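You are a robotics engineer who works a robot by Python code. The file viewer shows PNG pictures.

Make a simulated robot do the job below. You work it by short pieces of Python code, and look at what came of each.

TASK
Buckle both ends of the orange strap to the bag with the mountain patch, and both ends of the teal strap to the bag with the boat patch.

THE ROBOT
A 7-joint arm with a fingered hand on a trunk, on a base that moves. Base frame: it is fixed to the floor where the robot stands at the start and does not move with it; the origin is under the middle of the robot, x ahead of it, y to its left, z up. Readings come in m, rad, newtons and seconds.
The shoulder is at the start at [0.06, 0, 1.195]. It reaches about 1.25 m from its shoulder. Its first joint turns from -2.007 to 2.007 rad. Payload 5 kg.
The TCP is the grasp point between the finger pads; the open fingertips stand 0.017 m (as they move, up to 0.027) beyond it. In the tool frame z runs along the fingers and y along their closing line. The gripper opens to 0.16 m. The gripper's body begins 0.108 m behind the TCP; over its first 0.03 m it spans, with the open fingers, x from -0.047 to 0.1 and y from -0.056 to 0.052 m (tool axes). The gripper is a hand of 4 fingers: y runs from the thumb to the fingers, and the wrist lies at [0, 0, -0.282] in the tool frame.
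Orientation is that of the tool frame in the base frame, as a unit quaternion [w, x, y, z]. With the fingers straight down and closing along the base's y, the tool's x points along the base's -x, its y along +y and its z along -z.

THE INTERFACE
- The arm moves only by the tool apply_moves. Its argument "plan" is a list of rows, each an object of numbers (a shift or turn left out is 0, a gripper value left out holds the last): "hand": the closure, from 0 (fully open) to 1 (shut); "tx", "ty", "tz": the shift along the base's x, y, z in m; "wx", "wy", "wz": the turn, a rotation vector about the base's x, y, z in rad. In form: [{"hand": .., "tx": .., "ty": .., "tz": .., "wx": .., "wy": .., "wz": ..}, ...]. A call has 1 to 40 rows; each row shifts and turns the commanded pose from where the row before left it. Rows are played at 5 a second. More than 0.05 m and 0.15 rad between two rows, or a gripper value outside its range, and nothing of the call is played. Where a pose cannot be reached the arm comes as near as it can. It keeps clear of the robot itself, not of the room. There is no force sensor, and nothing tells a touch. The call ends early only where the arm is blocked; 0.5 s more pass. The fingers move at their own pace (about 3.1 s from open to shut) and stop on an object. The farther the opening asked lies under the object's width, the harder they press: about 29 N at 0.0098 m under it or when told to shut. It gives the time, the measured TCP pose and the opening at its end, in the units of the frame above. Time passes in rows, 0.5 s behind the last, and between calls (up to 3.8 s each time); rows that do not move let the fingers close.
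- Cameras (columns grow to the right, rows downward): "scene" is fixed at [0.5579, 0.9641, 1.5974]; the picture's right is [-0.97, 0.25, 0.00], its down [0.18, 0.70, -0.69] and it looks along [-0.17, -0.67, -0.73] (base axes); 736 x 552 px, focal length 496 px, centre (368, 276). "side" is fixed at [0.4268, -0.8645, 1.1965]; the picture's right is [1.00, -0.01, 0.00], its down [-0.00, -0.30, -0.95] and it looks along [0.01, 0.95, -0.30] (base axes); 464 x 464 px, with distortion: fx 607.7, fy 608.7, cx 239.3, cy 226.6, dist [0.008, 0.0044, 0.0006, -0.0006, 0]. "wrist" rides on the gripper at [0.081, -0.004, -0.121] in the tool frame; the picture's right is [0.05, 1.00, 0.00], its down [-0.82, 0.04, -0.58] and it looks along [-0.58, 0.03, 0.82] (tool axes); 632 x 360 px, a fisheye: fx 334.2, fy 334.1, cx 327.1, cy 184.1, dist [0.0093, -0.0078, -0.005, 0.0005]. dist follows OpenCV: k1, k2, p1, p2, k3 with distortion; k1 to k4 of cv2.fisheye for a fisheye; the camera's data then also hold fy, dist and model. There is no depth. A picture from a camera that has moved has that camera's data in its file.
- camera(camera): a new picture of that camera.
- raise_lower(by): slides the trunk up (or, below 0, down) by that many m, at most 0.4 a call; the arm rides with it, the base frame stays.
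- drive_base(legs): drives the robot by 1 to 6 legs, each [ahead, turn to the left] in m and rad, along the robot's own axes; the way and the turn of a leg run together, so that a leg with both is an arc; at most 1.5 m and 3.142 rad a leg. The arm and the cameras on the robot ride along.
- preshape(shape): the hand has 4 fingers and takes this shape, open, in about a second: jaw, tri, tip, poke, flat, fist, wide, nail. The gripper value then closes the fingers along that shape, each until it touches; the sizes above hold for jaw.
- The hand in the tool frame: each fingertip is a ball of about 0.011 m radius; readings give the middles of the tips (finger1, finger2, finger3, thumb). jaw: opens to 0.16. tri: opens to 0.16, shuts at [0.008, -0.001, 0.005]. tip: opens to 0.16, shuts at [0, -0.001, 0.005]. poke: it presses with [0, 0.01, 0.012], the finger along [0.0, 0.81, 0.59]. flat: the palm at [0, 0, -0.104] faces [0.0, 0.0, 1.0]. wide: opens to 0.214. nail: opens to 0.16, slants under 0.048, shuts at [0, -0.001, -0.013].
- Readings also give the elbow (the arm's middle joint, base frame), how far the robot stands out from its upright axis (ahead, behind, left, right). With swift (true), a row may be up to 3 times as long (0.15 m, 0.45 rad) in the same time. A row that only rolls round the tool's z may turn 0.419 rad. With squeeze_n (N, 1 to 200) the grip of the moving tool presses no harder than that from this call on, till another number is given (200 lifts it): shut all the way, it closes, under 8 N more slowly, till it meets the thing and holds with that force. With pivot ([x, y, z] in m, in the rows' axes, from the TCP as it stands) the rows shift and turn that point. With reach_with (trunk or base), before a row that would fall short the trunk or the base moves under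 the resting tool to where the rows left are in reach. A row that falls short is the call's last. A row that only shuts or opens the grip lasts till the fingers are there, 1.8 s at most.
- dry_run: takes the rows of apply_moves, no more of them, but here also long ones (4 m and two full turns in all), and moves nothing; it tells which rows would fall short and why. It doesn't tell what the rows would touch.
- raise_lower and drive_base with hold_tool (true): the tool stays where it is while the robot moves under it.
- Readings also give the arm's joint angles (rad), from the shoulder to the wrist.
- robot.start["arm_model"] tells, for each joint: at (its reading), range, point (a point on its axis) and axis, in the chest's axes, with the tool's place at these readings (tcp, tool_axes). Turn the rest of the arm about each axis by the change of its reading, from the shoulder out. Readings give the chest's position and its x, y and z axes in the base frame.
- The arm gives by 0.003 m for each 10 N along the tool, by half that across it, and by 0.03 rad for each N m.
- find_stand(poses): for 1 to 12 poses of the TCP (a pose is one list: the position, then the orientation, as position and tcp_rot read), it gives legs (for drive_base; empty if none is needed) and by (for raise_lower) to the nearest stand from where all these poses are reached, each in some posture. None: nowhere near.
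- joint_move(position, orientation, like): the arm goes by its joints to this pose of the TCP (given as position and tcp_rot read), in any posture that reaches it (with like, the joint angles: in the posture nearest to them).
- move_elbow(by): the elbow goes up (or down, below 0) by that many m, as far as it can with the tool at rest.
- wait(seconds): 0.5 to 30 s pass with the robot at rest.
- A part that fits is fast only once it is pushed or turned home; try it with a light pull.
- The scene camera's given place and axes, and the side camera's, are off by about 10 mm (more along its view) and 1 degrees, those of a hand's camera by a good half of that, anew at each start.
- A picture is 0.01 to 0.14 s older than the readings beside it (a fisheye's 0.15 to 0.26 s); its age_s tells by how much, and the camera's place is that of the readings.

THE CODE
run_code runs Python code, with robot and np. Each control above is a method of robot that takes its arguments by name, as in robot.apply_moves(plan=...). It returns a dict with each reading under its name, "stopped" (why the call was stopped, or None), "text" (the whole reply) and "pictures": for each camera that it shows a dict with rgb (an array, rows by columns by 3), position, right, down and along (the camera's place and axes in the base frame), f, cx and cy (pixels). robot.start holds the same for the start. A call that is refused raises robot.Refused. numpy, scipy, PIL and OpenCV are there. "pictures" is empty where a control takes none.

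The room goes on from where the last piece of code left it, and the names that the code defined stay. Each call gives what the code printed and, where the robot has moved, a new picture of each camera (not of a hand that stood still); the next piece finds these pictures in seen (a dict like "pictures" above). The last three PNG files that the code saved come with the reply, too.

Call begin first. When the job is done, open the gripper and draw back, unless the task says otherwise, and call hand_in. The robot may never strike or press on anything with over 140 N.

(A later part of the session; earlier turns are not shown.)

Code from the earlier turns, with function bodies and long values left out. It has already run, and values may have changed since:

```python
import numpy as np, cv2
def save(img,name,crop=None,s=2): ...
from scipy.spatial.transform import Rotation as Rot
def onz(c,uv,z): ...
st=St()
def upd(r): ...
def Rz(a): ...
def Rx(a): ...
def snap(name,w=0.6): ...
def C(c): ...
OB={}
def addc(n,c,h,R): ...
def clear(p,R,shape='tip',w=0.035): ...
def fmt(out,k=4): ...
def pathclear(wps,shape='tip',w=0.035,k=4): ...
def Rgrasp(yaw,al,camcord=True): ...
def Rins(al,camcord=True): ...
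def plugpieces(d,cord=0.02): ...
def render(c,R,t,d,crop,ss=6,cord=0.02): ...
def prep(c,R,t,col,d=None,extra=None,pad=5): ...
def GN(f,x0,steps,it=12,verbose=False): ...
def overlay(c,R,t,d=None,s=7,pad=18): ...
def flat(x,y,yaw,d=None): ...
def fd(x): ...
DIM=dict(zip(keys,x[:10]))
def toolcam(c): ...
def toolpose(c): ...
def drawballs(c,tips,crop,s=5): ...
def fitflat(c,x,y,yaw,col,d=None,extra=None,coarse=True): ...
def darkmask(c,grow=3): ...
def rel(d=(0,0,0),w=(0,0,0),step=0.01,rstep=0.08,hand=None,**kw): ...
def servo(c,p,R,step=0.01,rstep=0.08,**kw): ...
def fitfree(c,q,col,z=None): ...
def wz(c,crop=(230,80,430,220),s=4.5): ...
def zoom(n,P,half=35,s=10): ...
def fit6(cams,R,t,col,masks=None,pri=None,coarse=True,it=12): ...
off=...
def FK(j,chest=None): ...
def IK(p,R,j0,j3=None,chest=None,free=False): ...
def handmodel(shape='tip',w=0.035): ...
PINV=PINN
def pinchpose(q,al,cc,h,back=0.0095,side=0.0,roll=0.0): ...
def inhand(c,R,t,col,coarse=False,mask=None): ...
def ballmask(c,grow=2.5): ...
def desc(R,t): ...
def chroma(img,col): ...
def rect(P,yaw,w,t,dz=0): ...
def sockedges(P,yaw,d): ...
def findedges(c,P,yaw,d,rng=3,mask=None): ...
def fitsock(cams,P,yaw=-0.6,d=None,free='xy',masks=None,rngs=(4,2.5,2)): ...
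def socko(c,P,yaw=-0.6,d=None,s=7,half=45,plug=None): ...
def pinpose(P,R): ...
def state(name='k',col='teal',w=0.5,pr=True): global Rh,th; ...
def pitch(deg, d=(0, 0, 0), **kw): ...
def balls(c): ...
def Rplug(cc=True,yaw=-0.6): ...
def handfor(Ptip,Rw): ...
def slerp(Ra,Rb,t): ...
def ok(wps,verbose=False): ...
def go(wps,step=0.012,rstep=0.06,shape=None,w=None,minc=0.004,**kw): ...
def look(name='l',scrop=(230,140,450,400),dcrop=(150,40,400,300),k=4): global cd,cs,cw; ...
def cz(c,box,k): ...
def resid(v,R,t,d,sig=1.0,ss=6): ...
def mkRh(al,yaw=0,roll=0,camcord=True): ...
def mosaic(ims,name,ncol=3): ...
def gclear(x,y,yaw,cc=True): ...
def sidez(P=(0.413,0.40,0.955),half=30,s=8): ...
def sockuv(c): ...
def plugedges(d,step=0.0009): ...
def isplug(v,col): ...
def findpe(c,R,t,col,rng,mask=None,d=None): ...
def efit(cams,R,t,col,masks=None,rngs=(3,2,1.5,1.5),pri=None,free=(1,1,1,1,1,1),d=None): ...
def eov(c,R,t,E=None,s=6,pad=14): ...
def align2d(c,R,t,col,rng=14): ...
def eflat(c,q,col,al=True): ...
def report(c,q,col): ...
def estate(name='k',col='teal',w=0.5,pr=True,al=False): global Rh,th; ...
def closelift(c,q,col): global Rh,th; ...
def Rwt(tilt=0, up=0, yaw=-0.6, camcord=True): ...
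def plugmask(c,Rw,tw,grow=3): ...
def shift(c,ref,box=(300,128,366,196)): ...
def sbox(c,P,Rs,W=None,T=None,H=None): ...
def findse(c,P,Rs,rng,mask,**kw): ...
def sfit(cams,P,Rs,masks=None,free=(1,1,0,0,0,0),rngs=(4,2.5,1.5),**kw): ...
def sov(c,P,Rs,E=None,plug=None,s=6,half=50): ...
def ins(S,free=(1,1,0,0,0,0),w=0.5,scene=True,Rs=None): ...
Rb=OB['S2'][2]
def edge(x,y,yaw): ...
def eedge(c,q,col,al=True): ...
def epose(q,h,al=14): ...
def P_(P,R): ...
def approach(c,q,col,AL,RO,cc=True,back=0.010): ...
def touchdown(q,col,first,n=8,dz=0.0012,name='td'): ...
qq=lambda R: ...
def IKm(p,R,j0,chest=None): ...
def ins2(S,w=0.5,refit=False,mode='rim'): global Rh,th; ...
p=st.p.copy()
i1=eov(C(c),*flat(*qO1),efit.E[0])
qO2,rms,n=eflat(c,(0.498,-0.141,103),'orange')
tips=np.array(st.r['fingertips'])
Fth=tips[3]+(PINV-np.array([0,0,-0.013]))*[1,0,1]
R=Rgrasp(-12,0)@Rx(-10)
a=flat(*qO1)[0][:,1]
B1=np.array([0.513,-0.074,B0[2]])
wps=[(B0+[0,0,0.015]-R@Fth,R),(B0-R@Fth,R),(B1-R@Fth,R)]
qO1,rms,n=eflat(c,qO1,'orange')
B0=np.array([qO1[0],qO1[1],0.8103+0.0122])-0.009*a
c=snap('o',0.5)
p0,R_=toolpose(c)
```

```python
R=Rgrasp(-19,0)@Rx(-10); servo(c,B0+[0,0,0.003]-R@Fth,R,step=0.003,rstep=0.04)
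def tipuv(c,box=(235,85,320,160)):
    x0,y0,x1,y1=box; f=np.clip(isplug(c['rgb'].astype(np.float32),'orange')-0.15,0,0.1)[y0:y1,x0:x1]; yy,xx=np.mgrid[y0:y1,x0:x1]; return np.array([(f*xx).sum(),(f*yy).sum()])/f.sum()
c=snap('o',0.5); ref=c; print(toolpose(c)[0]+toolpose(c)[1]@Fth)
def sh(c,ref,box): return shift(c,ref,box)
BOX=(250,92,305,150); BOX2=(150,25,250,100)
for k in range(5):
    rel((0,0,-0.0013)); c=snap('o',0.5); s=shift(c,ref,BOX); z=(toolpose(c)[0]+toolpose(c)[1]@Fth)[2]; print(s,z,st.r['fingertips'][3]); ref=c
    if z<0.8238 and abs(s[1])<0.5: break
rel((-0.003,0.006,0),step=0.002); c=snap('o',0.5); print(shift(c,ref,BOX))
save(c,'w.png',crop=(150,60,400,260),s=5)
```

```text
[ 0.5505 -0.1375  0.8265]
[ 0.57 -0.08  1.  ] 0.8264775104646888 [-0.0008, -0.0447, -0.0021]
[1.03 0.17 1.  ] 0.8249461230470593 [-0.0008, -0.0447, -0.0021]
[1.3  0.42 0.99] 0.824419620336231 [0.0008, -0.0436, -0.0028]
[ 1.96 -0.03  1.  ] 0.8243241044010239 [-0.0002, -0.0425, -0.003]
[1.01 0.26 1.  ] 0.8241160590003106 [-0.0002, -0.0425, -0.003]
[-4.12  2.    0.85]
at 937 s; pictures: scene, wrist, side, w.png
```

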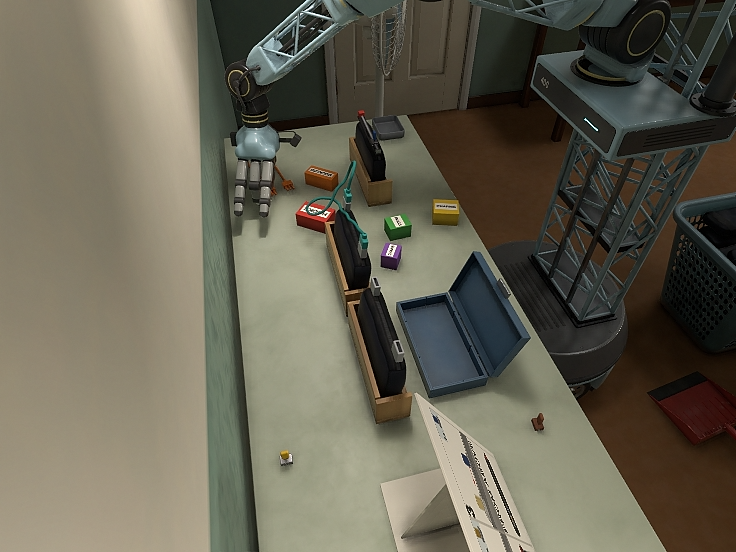

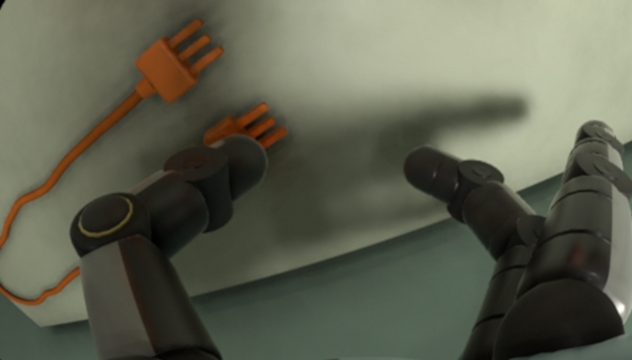

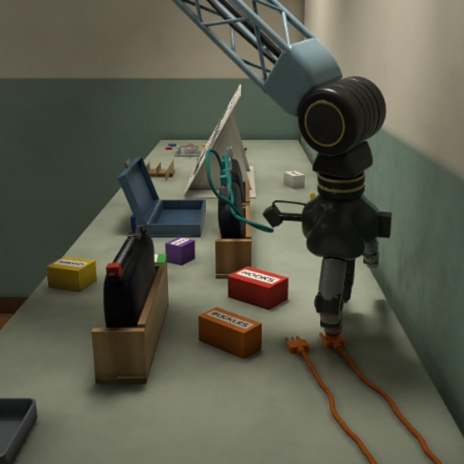

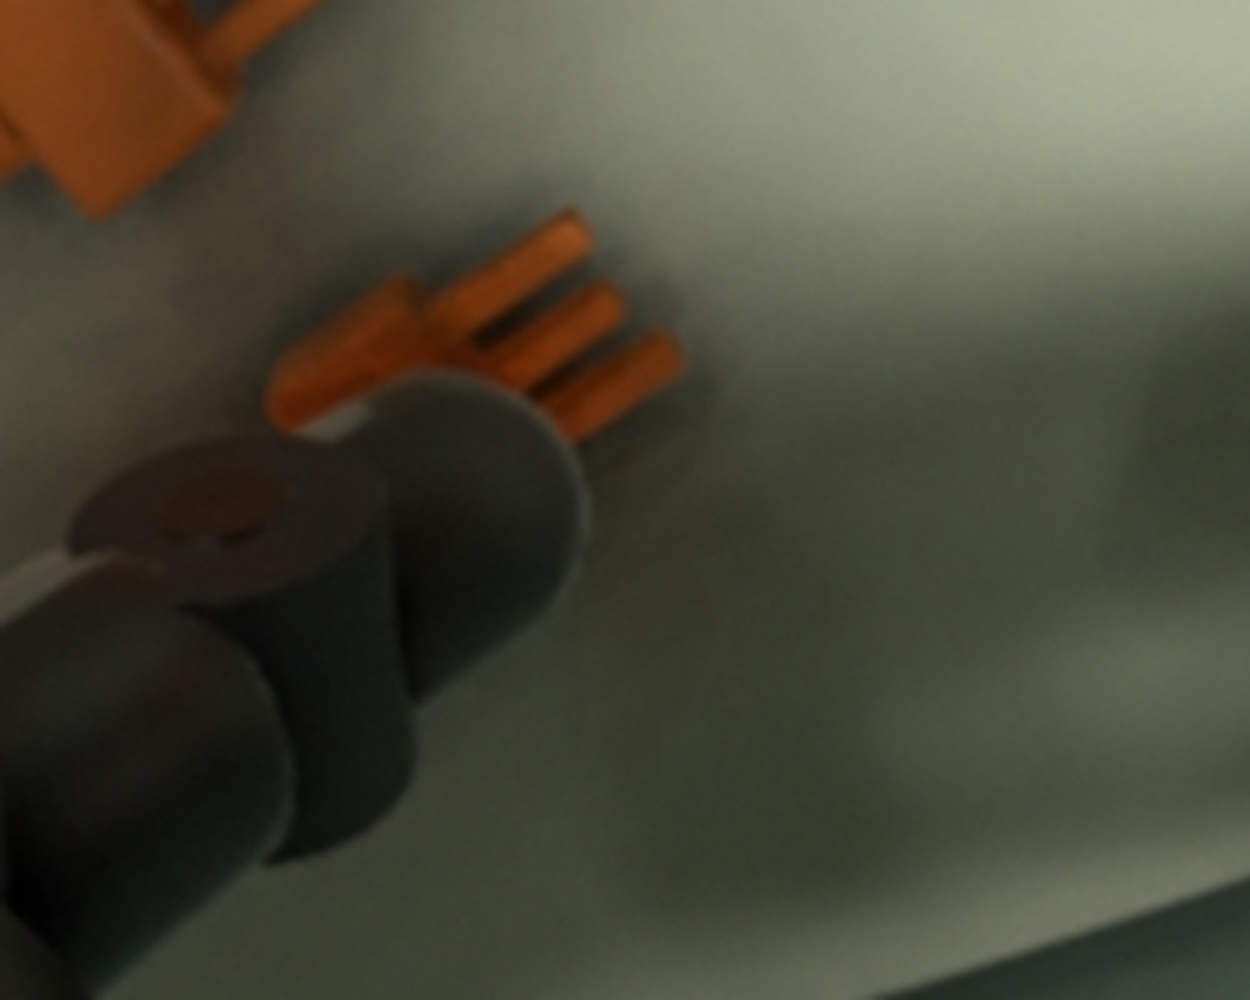

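```python
rel((0,0,0.02),step=0.004)
c=snap('a',0.5)
q1=eflat(c,qO1,'orange'); print(q1)
try:
    q2=eflat(c,qO2,'orange'); print(q2)
except Exception as e: print(e)
print(st.r['fingertips'],st.r['gripper_width'])
look('l',scrop=(420,100,700,330),dcrop=(150,150,464,464),k=3)
```

```text
(array([  0.5481,  -0.1291, 104.1082]), 0.41527915720976805, 135)
(array([  0.4989,  -0.1421, 103.8768]), 0.29721928335637865, 255)
[[0.0297, 0.1244, -0.0147], [0.0, 0.0427, 0.0005], [-0.0298, 0.1243, -0.0146], [-0.0002, -0.045, -0.0021]] 0.0631
at 939 s; pictures: scene, wrist, side, l.png
```

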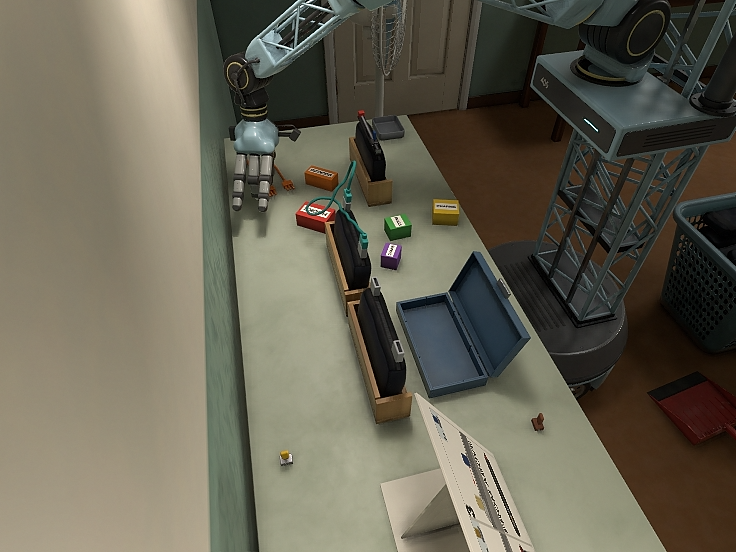

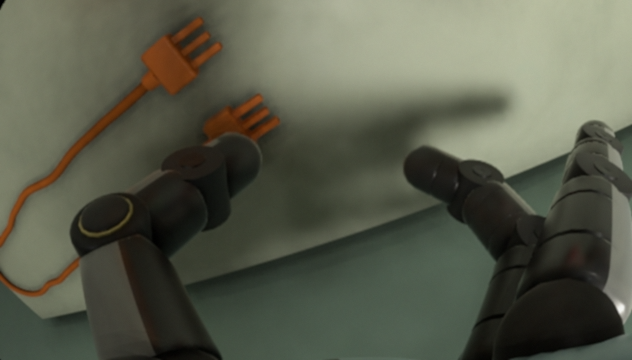

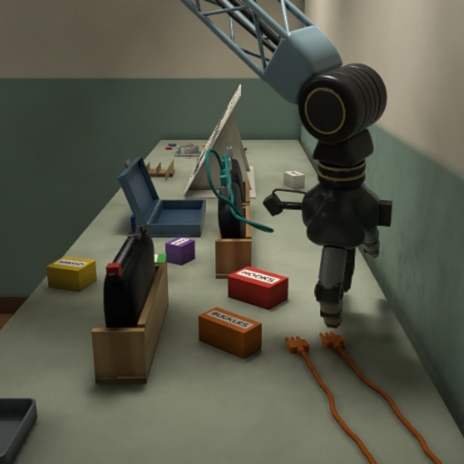

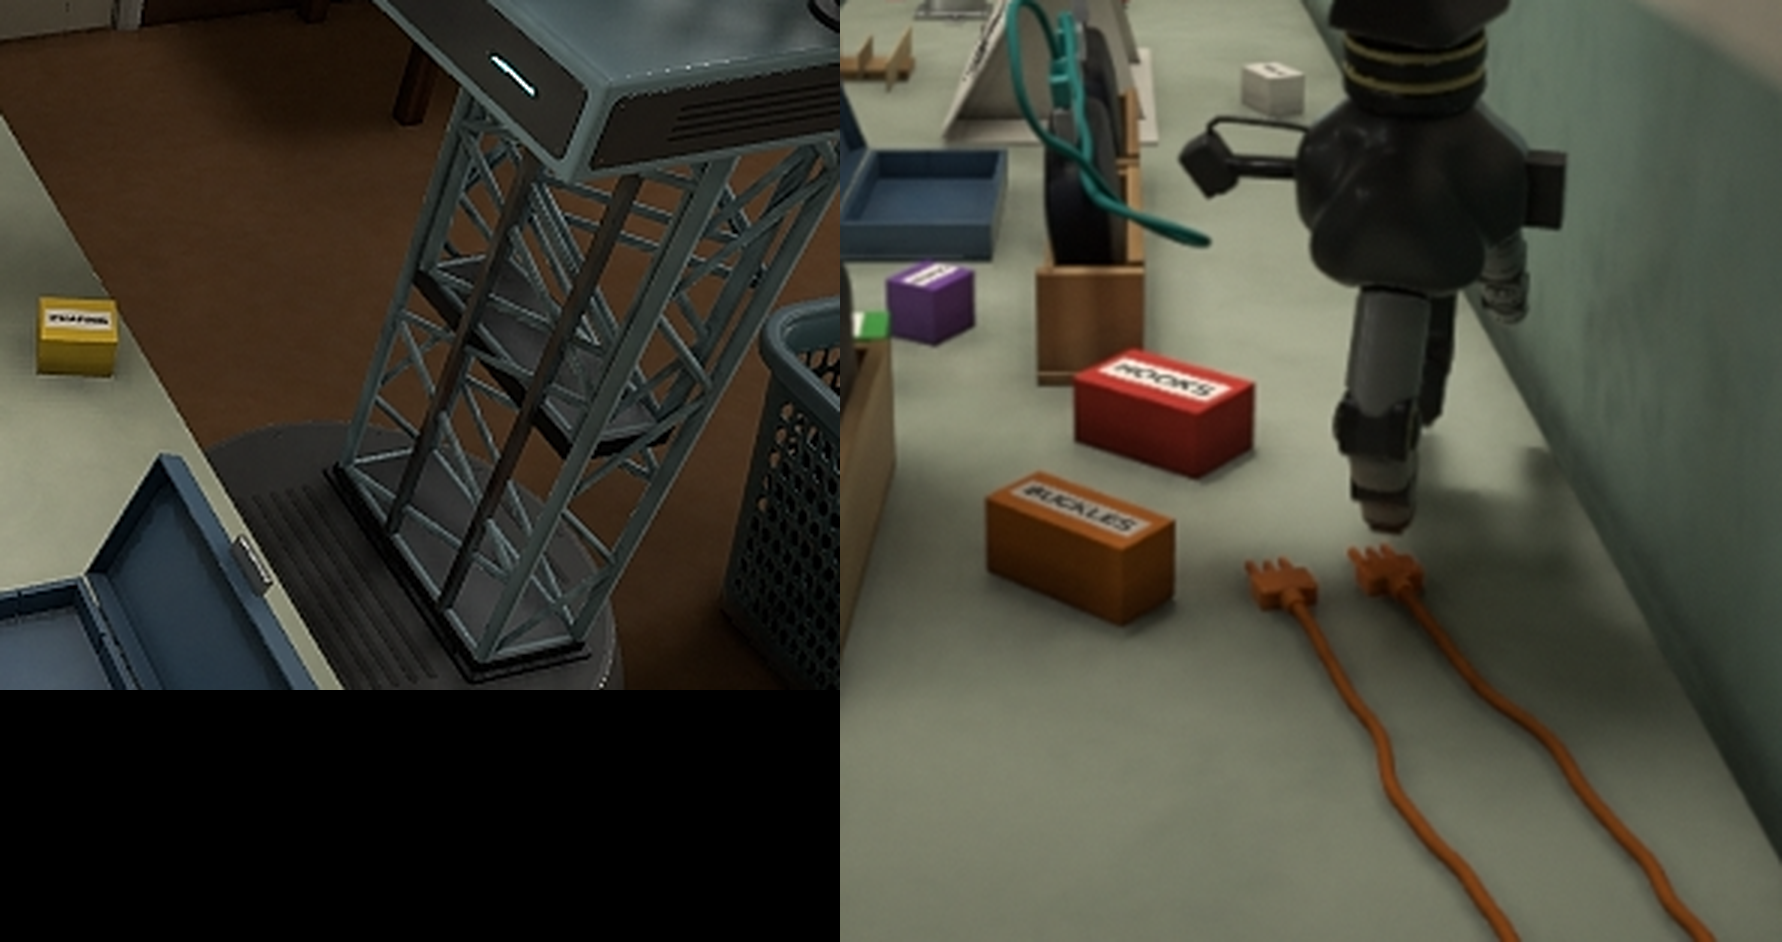

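```python
qO1=q1[0]; qO2=q2[0]
print(DIM,off)
for x,y,yw in [(0.53,-0.08,120),(0.53,-0.08,130),(0.54,-0.1,140),(0.545,-0.11,150),(0.545,-0.11,160),(0.52,-0.07,115),(0.535,-0.09,135),(0.535,-0.09,150),(0.535,-0.09,170)]:
    print(x,y,yw,gclear(x,y,yw,False))
```

```text
{'W': np.float64(0.026196401259166564), 'L': np.float64(0.017126485064999405), 'T': np.float64(0.009623060292454216), 'pl': np.float64(0.017658135374677607), 'pm': np.float64(0.01612709932739496), 'pw': np.float64(0.0032295027682045386), 'pt': np.float64(0.003501592814330423), 'ps': np.float64(0.008008713877091593), 'nr': np.float64(0.0044865944874424), 'nl': np.float64(0.0075643406990864)} [0.0015 0.0006 0.0011]
0.53 -0.08 120 (np.float64(0.00021156805213206828), 'wall')
0.53 -0.08 130 (np.float64(0.007003904149654124), 'wall')
0.54 -0.1 140 (np.float64(0.00728032961144184), 'wall')
0.545 -0.11 150 (np.float64(0.016020274166269843), 'wall')
0.545 -0.11 160 (np.float64(0.032803241355354215), 'wall')
0.52 -0.07 115 (np.float64(0.008364407602502007), 'wall')
0.535 -0.09 135 (np.float64(0.006699164036127244), 'wall')
0.535 -0.09 150 (np.float64(0.026218743572120156), 'wall')
0.535 -0.09 170 (np.float64(0.0228735163922266), 'hooks')
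at 939 s; pictures: none, as the robot has not moved
```

```python
def thumbpt(c):
    p0,R_=toolpose(c); return p0+R_@(c['tips'][3]+off)
def movethumb(c,P,step=0.005):
    return rel(np.array(P)-thumbpt(c),step=step)
Rf,tf=flat(*qO1)
P0=tf+Rf@[0.0175,-0.034,0]; P0[2]=0.84
print(thumbpt(c),P0)
movethumb(c,P0); c=snap('a',0.5); P0[2]=0.8145; movethumb(c,P0); c=snap('a',0.5)
print(thumbpt(c)); q=eflat(c,qO1,'orange'); print(q)
ims=[wz(c,(120,40,340,240),3)]
d=np.array([np.cos(np.radians(120)),np.sin(np.radians(120)),0])
for i in range(2):
    rel(d*0.01,step=0.003); c=snap('a',0.5); q=eflat(c,q[0]+np.r_[d[:2]*0.007,3],'orange'); print(q,thumbpt(c)); ims.append(wz(c,(120,40,340,240),3))
mosaic(ims,'m.png',3)
```

```text
[ 0.5491 -0.1312  0.8394] [ 0.5734 -0.1578  0.84  ]
[ 0.5713 -0.1589  0.8159]
(array([  0.5473,  -0.1285, 104.207 ]), 0.5458499139836201, 183)
(array([  0.5465,  -0.1253, 104.3352]), 0.41081087631753727, 172) [ 0.5673 -0.1494  0.8144]
(array([  0.5398,  -0.1163, 107.0338]), 0.5394896254509931, 171) [ 0.5614 -0.1385  0.8145]
at 947 s; pictures: scene, wrist, side, m.png
```

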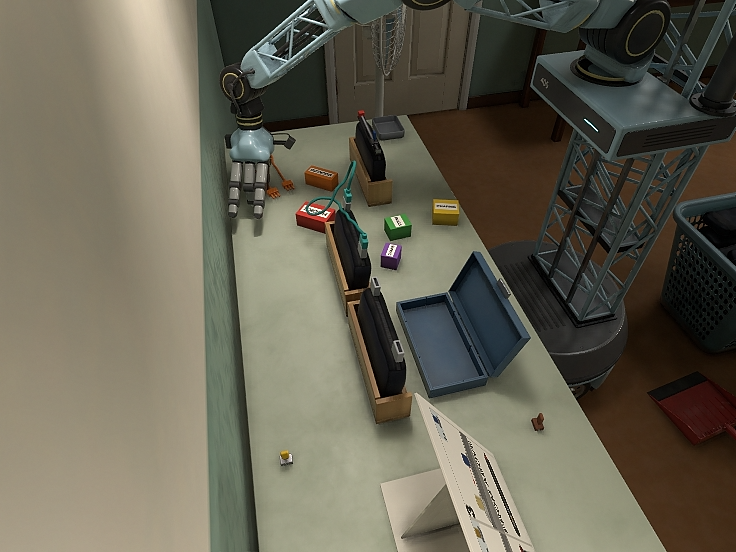

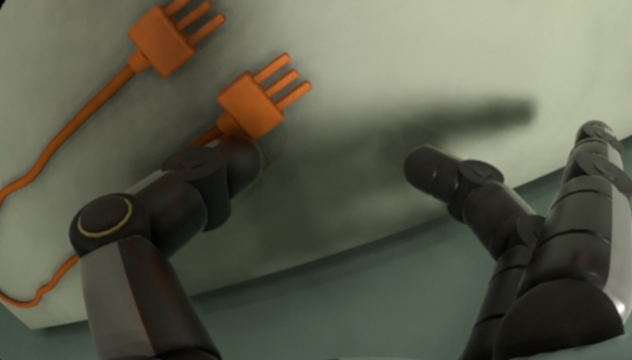

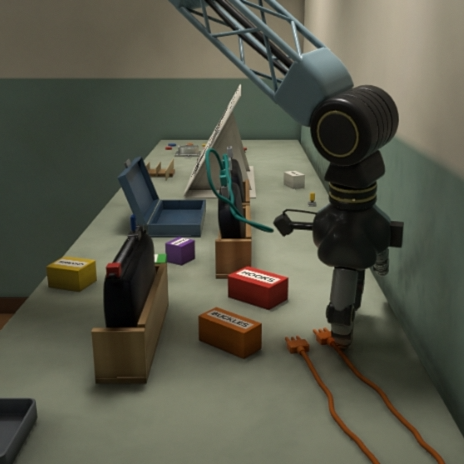

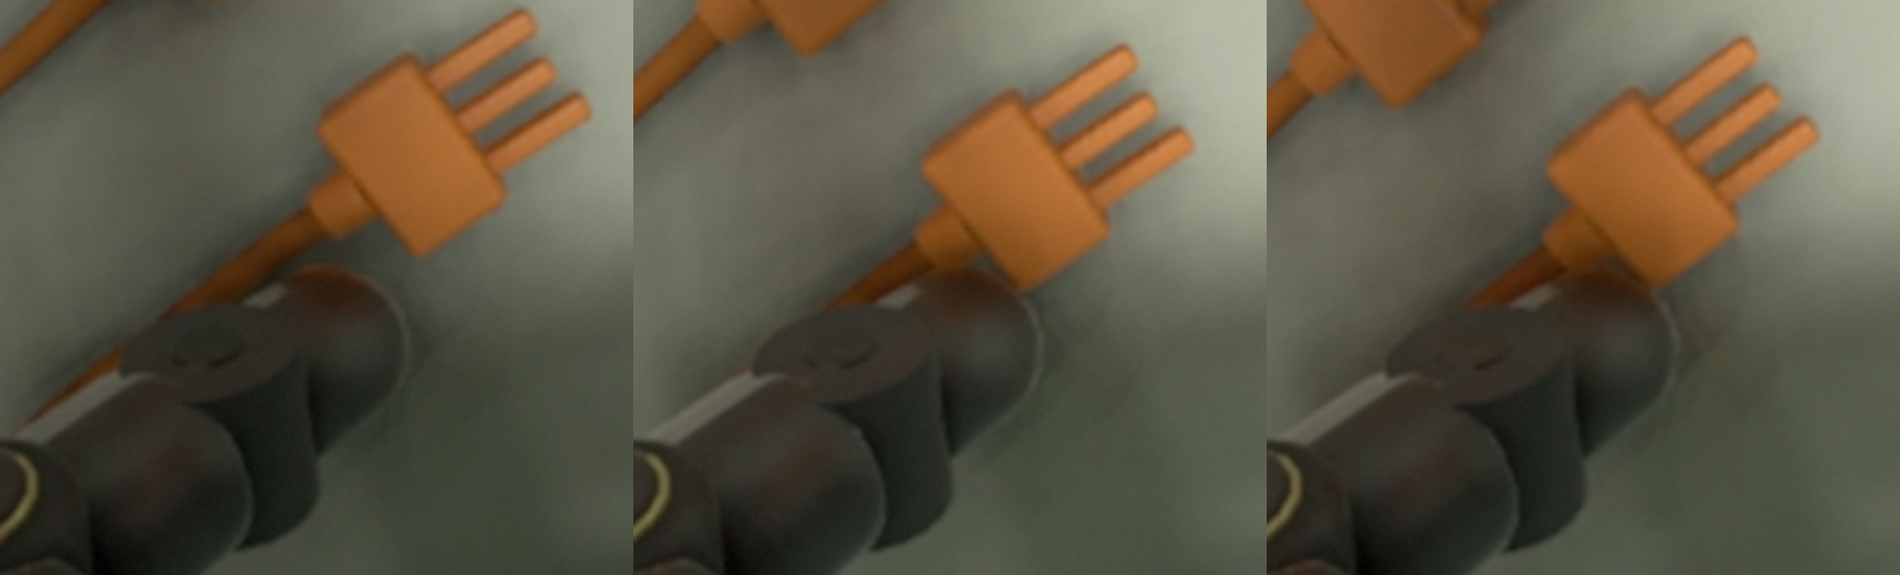

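```python
ims=[]
for i in range(4):
    rel(d*0.0125,step=0.003); c=snap('a',0.5); q=eflat(c,q[0]+np.r_[d[:2]*0.0125,1],'orange'); print(q,thumbpt(c)); ims.append(wz(c,(120,40,340,240),2))
mosaic(ims,'m.png',4)
print(gclear(*q[0],False))
```

```text
(array([  0.5338,  -0.1076, 109.5958]), 0.5428260027210424, 167) [ 0.5567 -0.1294  0.8157]
(array([  0.5269,  -0.0965, 111.4295]), 0.6140666895095468, 159) [ 0.5497 -0.1179  0.8135]
(array([  0.5203,  -0.0874, 111.7999]), 0.5646707095533993, 169) [ 0.5441 -0.108   0.8144]
(array([  0.5135,  -0.0778, 113.9349]), 0.4984656669574943, 155) [ 0.5382 -0.0969  0.8141]
(np.float64(0.01147103966066535), 'buckles')
at 955 s; pictures: scene, wrist, side, m.png
```

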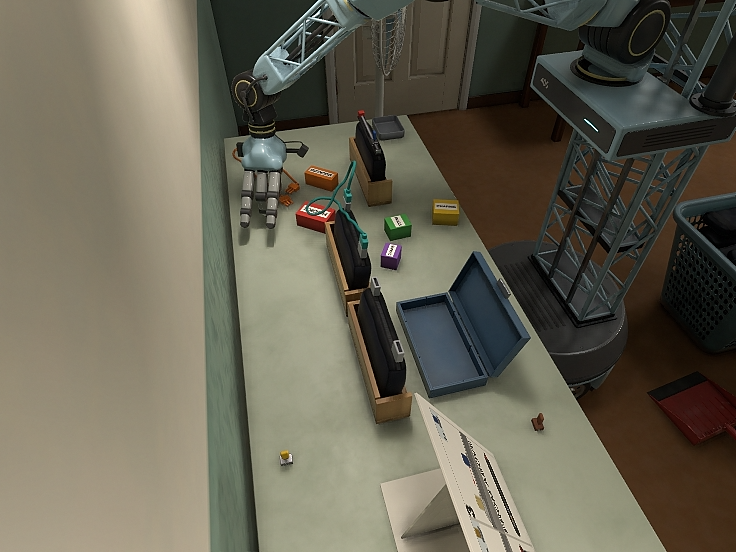

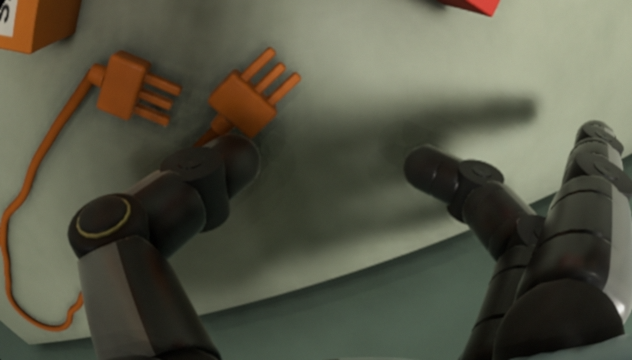

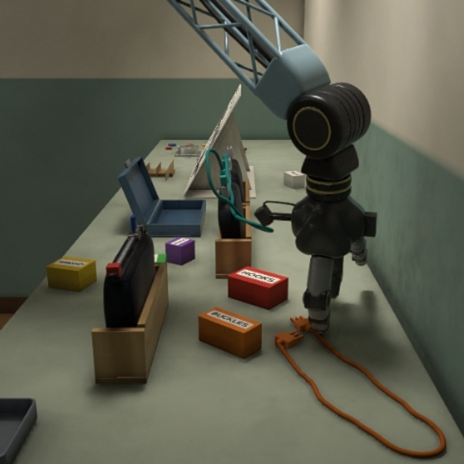

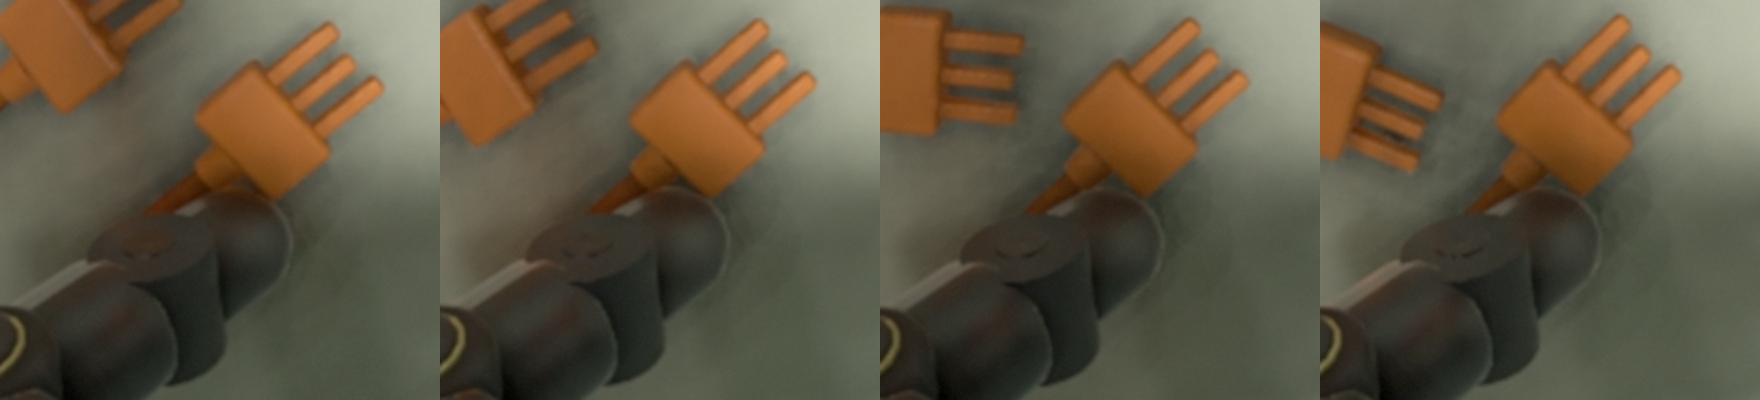

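```python
qO1=q[0]
P=onz(C(c),(140,92),0.805); Pt=onz(C(c),(175,105),0.805); print(P,Pt)
yw=np.degrees(np.arctan2(*(Pt-P)[[1,0]])); q2=eflat(c,np.r_[P[:2],yw],'orange'); print(q2); qO2=q2[0]
for x,y,yw in [(0.5135,-0.078,114),(0.51,-0.065,116),(0.51,-0.055,118),(0.515,-0.055,125),(0.505,-0.06,115),(0.51,-0.045,120),(0.52,-0.06,130)]:
    p,R=pinchpose((x,y,yw),12,False,0,0.010,0,3)
    print(x,y,yw,fmt(clear(p,R,'nail',0.036),4),'|',fmt(clear(p+[0,0,0.04],R,'nail',0.036),2))
```

```text
[ 0.4926 -0.1268  0.805 ] [ 0.5053 -0.1145  0.805 ]
(array([ 0.4922, -0.1273, 41.3672]), 0.4254743490185539, 174)
0.5135 -0.078 114 table -0.000(thumb), buckles 0.005(thumb), wall 0.014(sparetip), curl 0.057(cam) | wall 0.014(sparetip), buckles 0.026(thumb)
0.51 -0.065 116 table -0.000(thumb), buckles 0.011(thumb), wall 0.018(sparetip), curl 0.045(cam) | wall 0.018(sparetip), buckles 0.032(thumb)
0.51 -0.055 118 table -0.000(thumb), buckles 0.018(thumb), wall 0.019(sparetip), curl 0.036(cam) | wall 0.019(sparetip), buckles 0.039(thumb)
0.515 -0.055 125 table -0.000(thumb), wall 0.018(sparetip), buckles 0.020(thumb), curl 0.041(cam) | wall 0.018(sparetip), table 0.040(thumb)
0.505 -0.06 115 table -0.000(thumb), buckles 0.012(thumb), wall 0.023(sparetip), curl 0.040(cam) | wall 0.023(sparetip), buckles 0.033(thumb)
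0.51 -0.045 120 table -0.000(thumb), wall 0.020(sparetip), buckles 0.024(thumb), curl 0.028(cam) | wall 0.020(sparetip), table 0.040(thumb)
0.52 -0.06 130 table -0.000(thumb), wall 0.016(sparetip), buckles 0.020(thumb), curl 0.049(cam) | wall 0.016(sparetip), table 0.040(thumb)
at 955 s; pictures: none, as the robot has not moved
```

```python
ims=[]; d=np.array([np.cos(np.radians(102)),np.sin(np.radians(102)),0])
for i in range(2):
    rel(d*0.011,step=0.003); c=snap('a',0.5); q=eflat(c,q[0]+np.r_[d[:2]*0.011,1],'orange'); print(q,thumbpt(c)); ims.append(wz(c,(40,20,340,240),2))
rel(-d*0.004,step=0.003); rel((0,0,0.03),step=0.006); c=snap('a',0.5); q=eflat(c,q[0],'orange'); print(q); qO1=q[0]; ims.append(wz(c,(40,20,340,240),2))
mosaic(ims,'m.png',3)
```

```text
(array([  0.5103,  -0.0679, 115.5435]), 0.5414768844838098, 159) [ 0.5356 -0.0867  0.814 ]
(array([  0.5071,  -0.059 , 118.5021]), 0.5169880655327956, 156) [ 0.533  -0.0759  0.8151]
(array([  0.5078,  -0.0594, 114.5858]), 0.4439262348020276, 169)
at 961 s; pictures: scene, wrist, side, m.png
```

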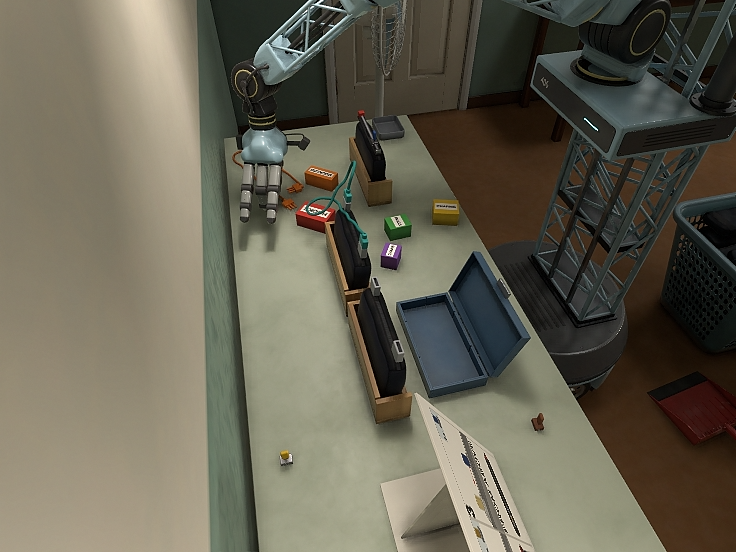

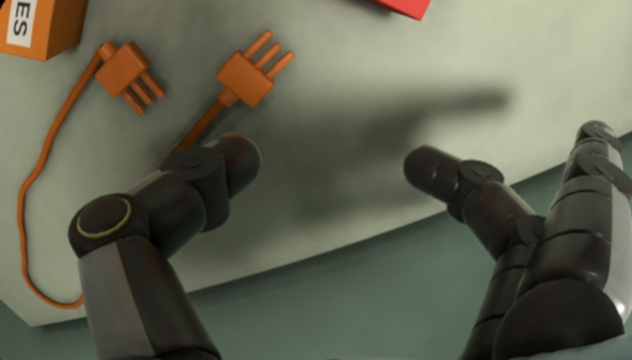

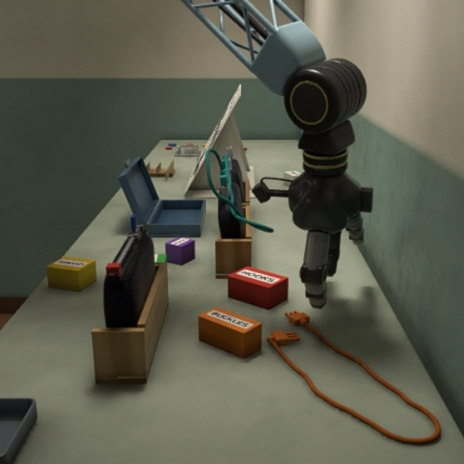

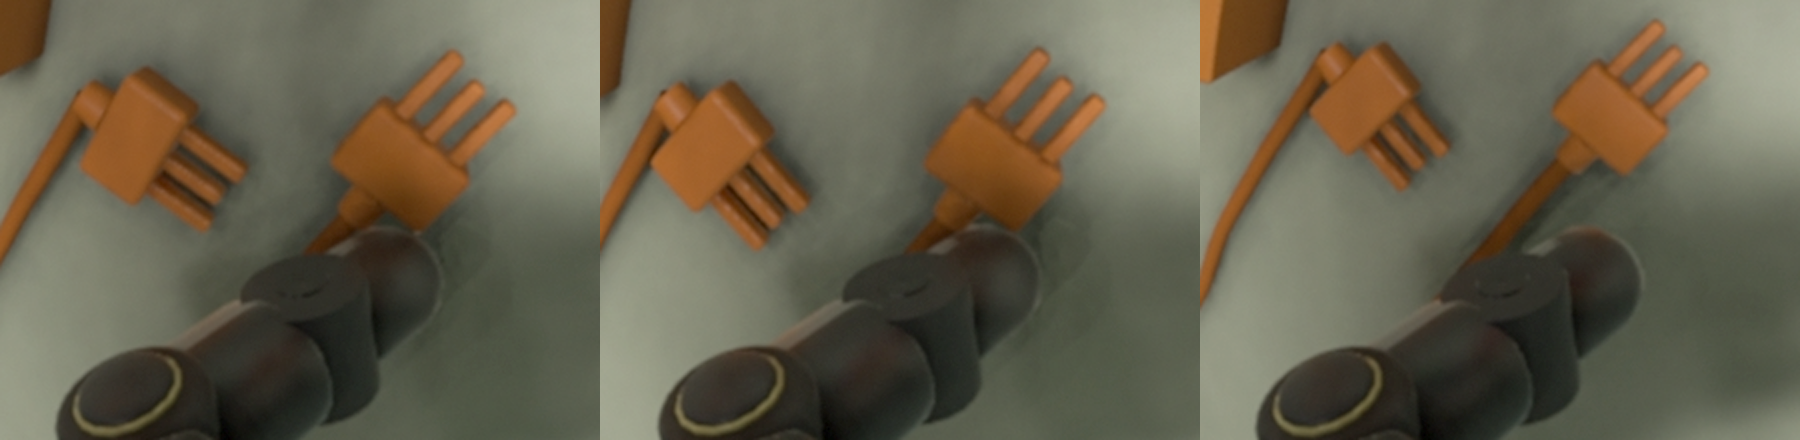

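```python
AL,RO=11.5,2.6
p,R=pinchpose(qO1,AL,False,0.035,0.010,0,RO)
wps=[(st.p+[0,0,0.015],st.R),(p,R)]
pathclear(wps,'nail',0.04)
print(ok(wps))
upd(robot.apply_moves(plan=[{'hand':0.76}],squeeze_n=24))
go(wps); c=snap('a',0.6); print(st.r['joints'] if 'joints' in st.r else st.r.keys())
q=eflat(c,qO1,'orange')[0]; q=report(c,q,'orange')
```

```text
leg 0 curl 0.038(spare), wall 0.043(sparetip), table 0.044(thumb), hooks 0.061(fingertip)
 leg 1 wall 0.019(sparetip), buckles 0.032(thumb), table 0.035(thumb), curl 0.040(spare)
True
dict_keys(['stopped', 'text', 'time', 'position', 'tcp_rot', 'gripper_width', 'shape', 'fingertips', 'joint angles', 'elbow', 'trunk travel left (down, up)', 'robot x, y, heading', 'stands out', 'chest position', 'chest axes', 'pictures'])
q [  0.507   -0.0583 114.7796] rms 0.61 n 219 pinch: back 0.0119 right -0.0019 z 0.8478 hand yaw -65.4 uv [332.19 125.92] tcpz 0.8353
at 967 s; pictures: scene, wrist, side
```

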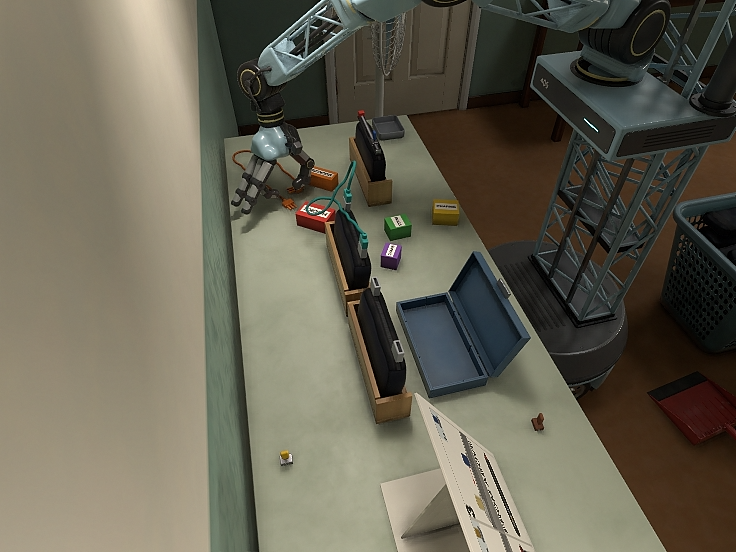

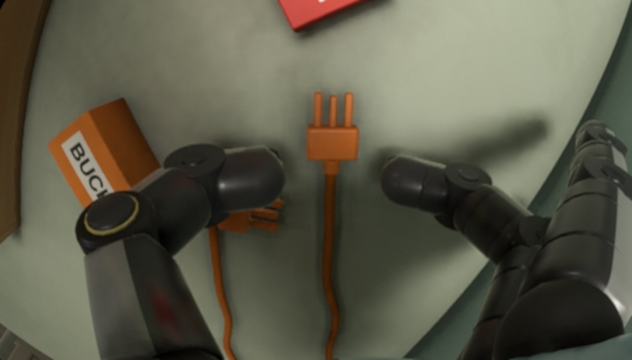

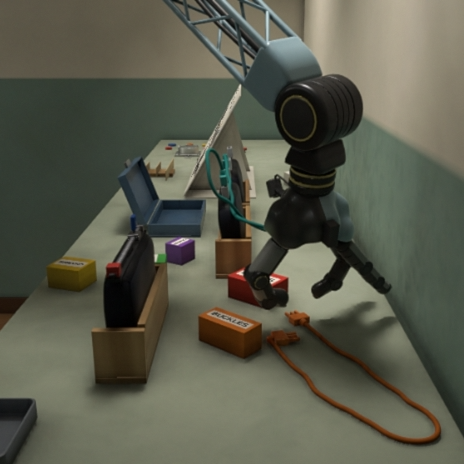

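```python
print(st.r['joint angles'], st.r['elbow'], st.r['trunk travel left (down, up)'])
print([j['range'] for j in robot.start['arm_model']['joints']] if 'joints' in robot.start['arm_model'] else robot.start['arm_model'])
W=[pinpose((0.515,-0.062,0.86),Rgrasp(115,10,False)),
   pinpose((0.545,-0.05,0.87),Rgrasp(150,3,False)),
   pinpose((0.585,-0.01,0.88),Rgrasp(180,-2,False)),
   pinpose((0.585,0.52,0.88),Rgrasp(180,-2,False)),
   pinpose((0.58,0.48,1.04),Rgrasp(180,-30,False)),
   pinpose((0.54,0.45,1.06),Rins(28,False)),
   pinpose((0.42,0.40,1.04),Rins(20,False)),
   pinpose((0.401,0.391,1.0),Rins(7,False)),
   pinpose((0.401,0.391,0.966),Rins(7,False))]
pathclear(W,'nail',0.02)
for k in range(1,len(W)+1):
    rows=[]; p,R=st.p,st.R
    for p1,R1 in W[:k]:
        dv=p1-p; rv=Rot.from_matrix(R1@R.T).as_rotvec(); rows.append(dict(tx=dv[0],ty=dv[1],tz=dv[2],wx=rv[0],wy=rv[1],wz=rv[2])); p,R=p1,R1
    if k in (3,4,6,9): print(k,robot.dry_run(plan=[{a:float(b) for a,b in r.items()} for r in rows])['text'][:500])
```

```text
[-0.251, 1.141, -0.698, 1.398, -2.159, -1.072, 1.958] [0.204, 0.089, 1.3715] [-0.55, 0.44]
{'at': [0.65851, 0.34784, 0.33336, 1.9443, -0.14661, 0.87232, -1.82003], 'range': [[-1.95477, 1.95477], [-0.31416, 2.70526], [-2.56563, 2.56563], [0.03491, 2.56563], [-2.86234, 2.86234], [-2.00713, 2.00713], [-3.00197, 3.00197]], 'point': [[0.0599, 0.0, -0.0999], [0.0599, 0.0, 0.0001], [0.1003, -0.0312, 0.1409], [0.2335, -0.1164, 0.4555], [0.368, -0.1572, 0.3934], [0.6005, -0.2165, 0.192], [0.6005, -0.2165, 0.122]], 'axis': [[0.0001, 0.0, -1.0], [0.612, 0.7909, 0.0], [0.2695, -0.2086, 0.9401], [0.3351, 0.9356, 0.1115], [0.7422, -0.1892, -0.6429], [0.2467, 0.9691, -0.0004], [0.0, -0.0004, -1.0]], 'slides': [False, False, False, False, False, False, False], 'tcp':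 [0.6005, -0.2166, -0.0898], 'tool_axes': [[-1.0, 0.0, 0.0], [0.0, 1.0, -0.0004], [0.0, -0.0004, -1.0]]}
 leg 0 wall 0.018(sparetip), table 0.022(sparein), buckles 0.037(thumb), hooks 0.048(thumbtip)
 leg 1 wall 0.015(sparetip), table 0.031(sparein), hooks 0.050(thumbtip), buckles 0.052(thumb)
 leg 2 wall 0.021(palm), table 0.045(sparein), curl 0.052(spare), hooks 0.070(sparein)
 leg 3 wall 0.021(palm), slider 0.023(sparein), curl 0.043(cam), table 0.055(sparein)
 leg 4 slider 0.025(sparein), wall 0.026(palm), table 0.055(sparein), bagM 0.068(cam)
 leg 5 wall 0.051(sparein), S3 0.070(cam), bagM 0.088(cam), S4 0.090(cam)
 leg 6 S4 0.045(sparetip), S3 0.060(cam), S2 0.060(thumb), bagM 0.068(sparein)
 leg 7 S4 0.005(sparetip), S2 0.024(thumb), bagM 0.029(sparein), S3 0.031(thumbtip)
 leg 8 bagM -0.005(sparein), S4 -0.003(sparetip), S3 0.000(thumbtip), S2 0.019(thumb)
3 every row is in reach
fingertips at the last pose, as now bent (base frame): [[0.557, 0.114, 0.882], [0.588, 0.019, 0.88], [0.617, 0.112, 0.882], [0.588, -0.044, 0.882]]
4 would fall short: row 4 (row 4: the arm is stretched; short by 0.037 m and 0.0 rad; no clear posture reaches the last pose from here; it does with the base 0.2 m ahead and 0.0 to the left; it does with the tool turned by [0.367, -0.367, 0.017] rad about the base axes; with reach_with the robot looks for a place from which the rows are in reach)
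fingertips at the last pose, as now bent (base frame): [[0.557, 0.644, 0.882], [0.588, 0.549, 0.88], [0.617, 0.642, 0.882], [0.588, 0.486, 0.882]]
6 would fall short: row 4 (row 4: the arm is stretched; short by 0.037 m and 0.0 rad; another posture of the arm reaches the last pose; with reach_with the robot looks for a place from which the rows are in reach)
fingertips at the last pose, as now bent (base frame): [[0.526, 0.575, 1.036], [0.542, 0.479, 1.061], [0.556, 0.572, 1.088], [0.54, 0.416, 1.062]]
9 would fall short: row 4 (row 4: the arm is stretched; short by 0.037 m and 0.0 rad; another posture of the arm reaches the last pose; with reach_with the robot looks for a place from which the rows are in reach)
fingertips at the last pose, as now bent (base frame): [[0.397, 0.516, 0.938], [0.402, 0.42, 0.967], [0.406, 0.513, 0.997], [0.4, 0.357, 0.967]]
at 967 s; pictures: scene, wrist, side
```

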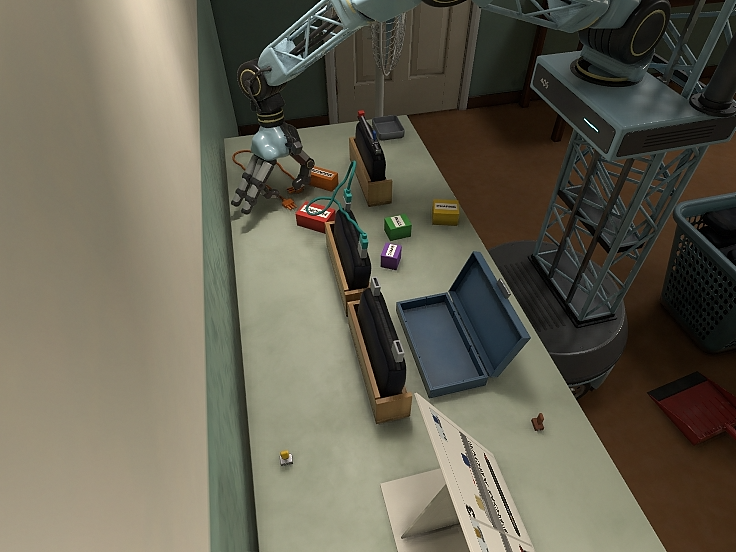

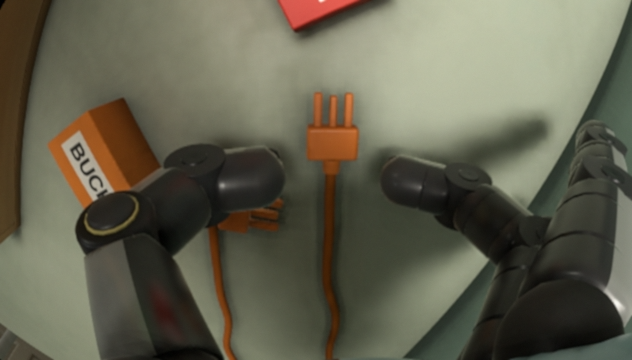

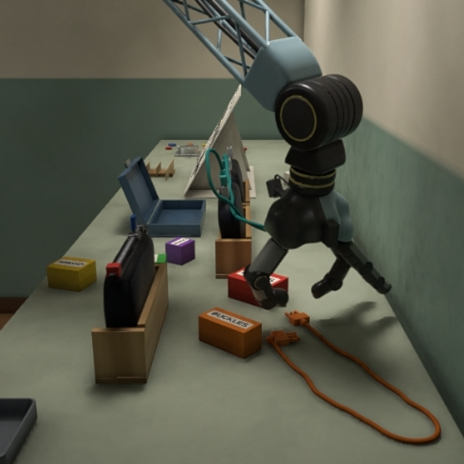

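```python
def dry(W,n=420):
    rows=[]; p,R=st.p,st.R
    for p1,R1 in W:
        dv=p1-p; rv=Rot.from_matrix(R1@R.T).as_rotvec(); rows.append(dict(tx=dv[0],ty=dv[1],tz=dv[2],wx=rv[0],wy=rv[1],wz=rv[2])); p,R=p1,R1
    return robot.dry_run(plan=[{a:float(b) for a,b in r.items()} for r in rows])['text'].split('\n')[0][:n]
W=[pinpose((0.515,-0.062,0.86),Rgrasp(115,10,False)),
   pinpose((0.545,-0.05,0.87),Rgrasp(150,3,False)),
   pinpose((0.585,-0.01,0.88),Rgrasp(180,-2,False)),
   pinpose((0.59,0.2,0.88),Rgrasp(180,-5,False)),
   pinpose((0.60,0.52,0.90),Rgrasp(180,-22,False)),
   pinpose((0.59,0.48,1.03),Rgrasp(180,-40,False)),
   pinpose((0.54,0.45,1.06),Rins(28,False)),
   pinpose((0.42,0.40,1.04),Rins(20,False)),
   pinpose((0.401,0.391,1.0),Rins(7,False)),
   pinpose((0.401,0.391,0.966),Rins(7,False))]
pathclear(W,'nail',0.02)
print(dry(W))
j=np.array(st.r['joint angles']); p,R=st.p,st.R
for p1,R1 in W:
    rv=Rot.from_matrix(R1@R.T).as_rotvec()
    for t in np.linspace(0,1,9)[1:]:
        j,e=IK(p+(p1-p)*t,Rot.from_rotvec(rv*t).as_matrix()@R,j)
    print(j.round(2),round(e,4),FK(j)[2][3].round(3) if len(FK(j))>2 else ''); p,R=p1,R1
```

```text
leg 0 wall 0.018(sparetip), table 0.022(sparein), buckles 0.037(thumb), hooks 0.048(thumbtip)
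 leg 1 wall 0.015(sparetip), table 0.031(sparein), hooks 0.050(thumbtip), buckles 0.052(thumb)
 leg 2 wall 0.021(palm), table 0.045(sparein), curl 0.052(spare), hooks 0.070(sparein)
 leg 3 wall 0.021(palm), curl 0.040(cam), table 0.054(sparein), bagB 0.066(cam)
 leg 4 wall 0.024(palm), slider 0.036(sparein), bagM 0.043(cam), S4 0.050(cam)
 leg 5 wall 0.031(sparein), slider 0.037(sparein), bagM 0.043(cam), S4 0.050(cam)
 leg 6 wall 0.042(sparein), S3 0.070(cam), bagM 0.088(cam), S4 0.090(cam)
 leg 7 S4 0.045(sparetip), S3 0.060(cam), S2 0.060(thumb), bagM 0.068(sparein)
 leg 8 S4 0.005(sparetip), S2 0.024(thumb), bagM 0.029(sparein), S3 0.031(thumbtip)
 leg 9 bagM -0.005(sparein), S4 -0.003(sparetip), S3 0.000(thumbtip), S2 0.019(thumb)
every row is in reach
[-0.28  1.15 -0.73  1.36 -2.21 -1.11  2.02] 0.0 [0.202 0.103 1.369]
[-0.31  1.14 -0.7   1.29 -2.36 -1.03  1.57] 0.0 [0.198 0.116 1.371]
[-0.31  1.13 -0.61  1.23 -2.45 -0.95  1.17] 0.0 [0.195 0.12  1.376]
[-0.55  1.16 -0.63  1.16 -2.44 -0.93  1.43] 0.0 [0.158 0.227 1.361]
[-0.86  1.35 -0.78  0.79 -2.48 -0.87  1.96] 0.0 [0.086 0.355 1.276]
[-1.07  1.11 -0.88  1.25 -2.49 -0.48  1.86] 0.0 [-0.007  0.385  1.394]
[-1.31  1.09 -0.99  1.64 -2.44  0.05  1.91] 0.0 [-0.105  0.428  1.405]
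[-1.5   1.04 -0.97  2.01 -2.41  0.4   1.97] 0.0 [-0.192  0.439  1.424]
[-1.56  1.26 -0.96  2.04 -2.22  0.64  2.04] 0.0 [-0.219  0.482  1.321]
[-1.55  1.32 -0.93  2.01 -2.18  0.66  2.06] 0.0 [-0.213  0.488  1.292]
at 967 s; pictures: scene, wrist, side
```

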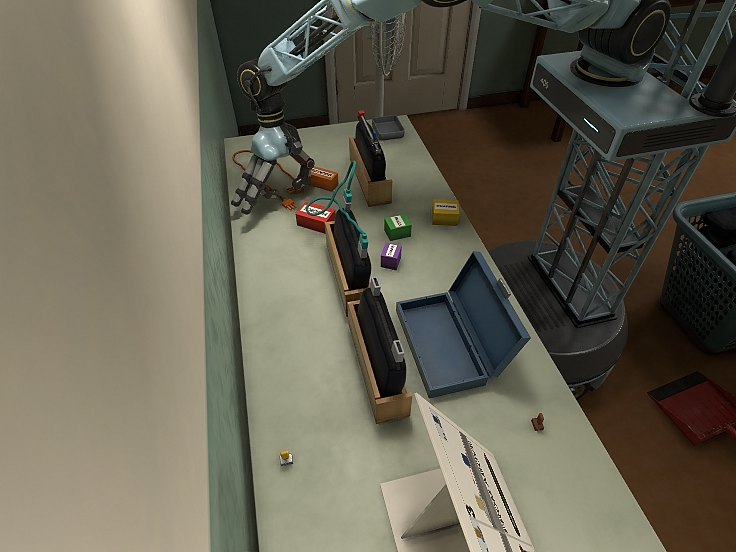

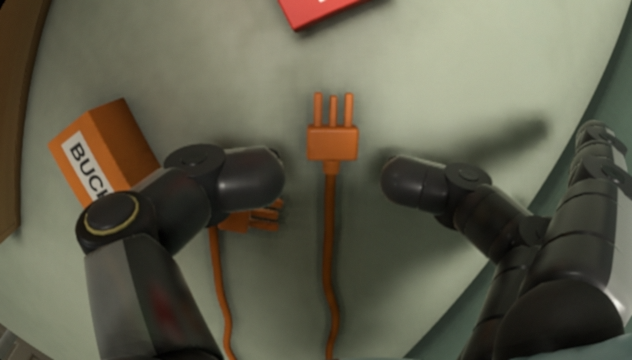

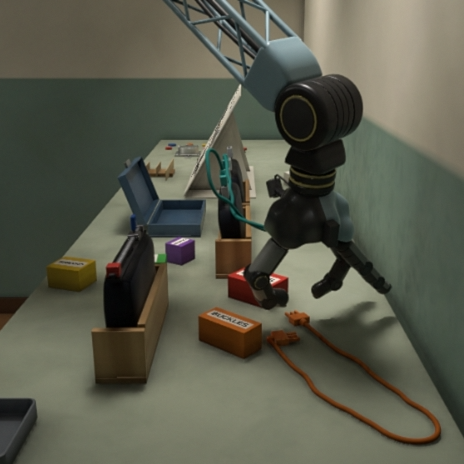

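```python
q,c=approach(c,q,'orange',AL,RO,False,back=0.010)
save(wz(c,(200,100,460,260),5),'m.png') if 'save' in globals() else None
```

```text
q [  0.5064  -0.0587 114.9913] rms 0.53 n 225 pinch: back 0.0101 right 0.0008 z 0.8257 hand yaw -65.4 uv [329.44 140.53] tcpz 0.8131
q [  0.5075  -0.0571 115.1757] rms 0.59 n 217 pinch: back 0.0118 right -0.0001 z 0.8146 hand yaw -65.0 uv [333.56 143.94] tcpz 0.8036
q [  0.5071  -0.0592 114.1388] rms 0.60 n 198 pinch: back 0.0109 right -0.0004 z 0.8147 hand yaw -65.0 uv [334.6  145.97] tcpz 0.8017
q [  0.507   -0.0591 115.0128] rms 0.61 n 223 pinch: back 0.0114 right -0.0002 z 0.8121 hand yaw -64.9 uv [334.19 146.61] tcpz 0.8004
q [  0.5074  -0.0588 114.9932] rms 0.57 n 222 pinch: back 0.0113 right -0.0006 z 0.8123 hand yaw -65.0 uv [335.09 146.64] tcpz 0.8005
q [  0.5074  -0.0588 114.6835] rms 0.64 n 222 pinch: back 0.0116 right -0.0001 z 0.8120 hand yaw -65.0 uv [334.33 146.02] tcpz 0.8001
q [  0.5064  -0.0596 115.1029] rms 0.66 n 213 pinch: back 0.0115 right 0.0001 z 0.8123 hand yaw -65.1 uv [333.65 146.01] tcpz 0.8000
q [  0.5059  -0.0599 115.358 ] rms 0.66 n 207 pinch: back 0.0115 right 0.0003 z 0.8123 hand yaw -65.1 uv [333.04 146.2 ] tcpz 0.7995
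q [  0.5046  -0.0597 115.1744] rms 0.41 n 11 pinch: back 0.0116 right 0.0032 z 0.8119 hand yaw -64.9 uv [326.48 145.88] tcpz 0.7995
[[0.0305, 0.1243, -0.0148], [0.0003, 0.0296, -0.0127], [-0.0306, 0.1228, -0.013], [0.0, -0.0302, -0.0141]]
at 977 s; pictures: scene, wrist, side
```

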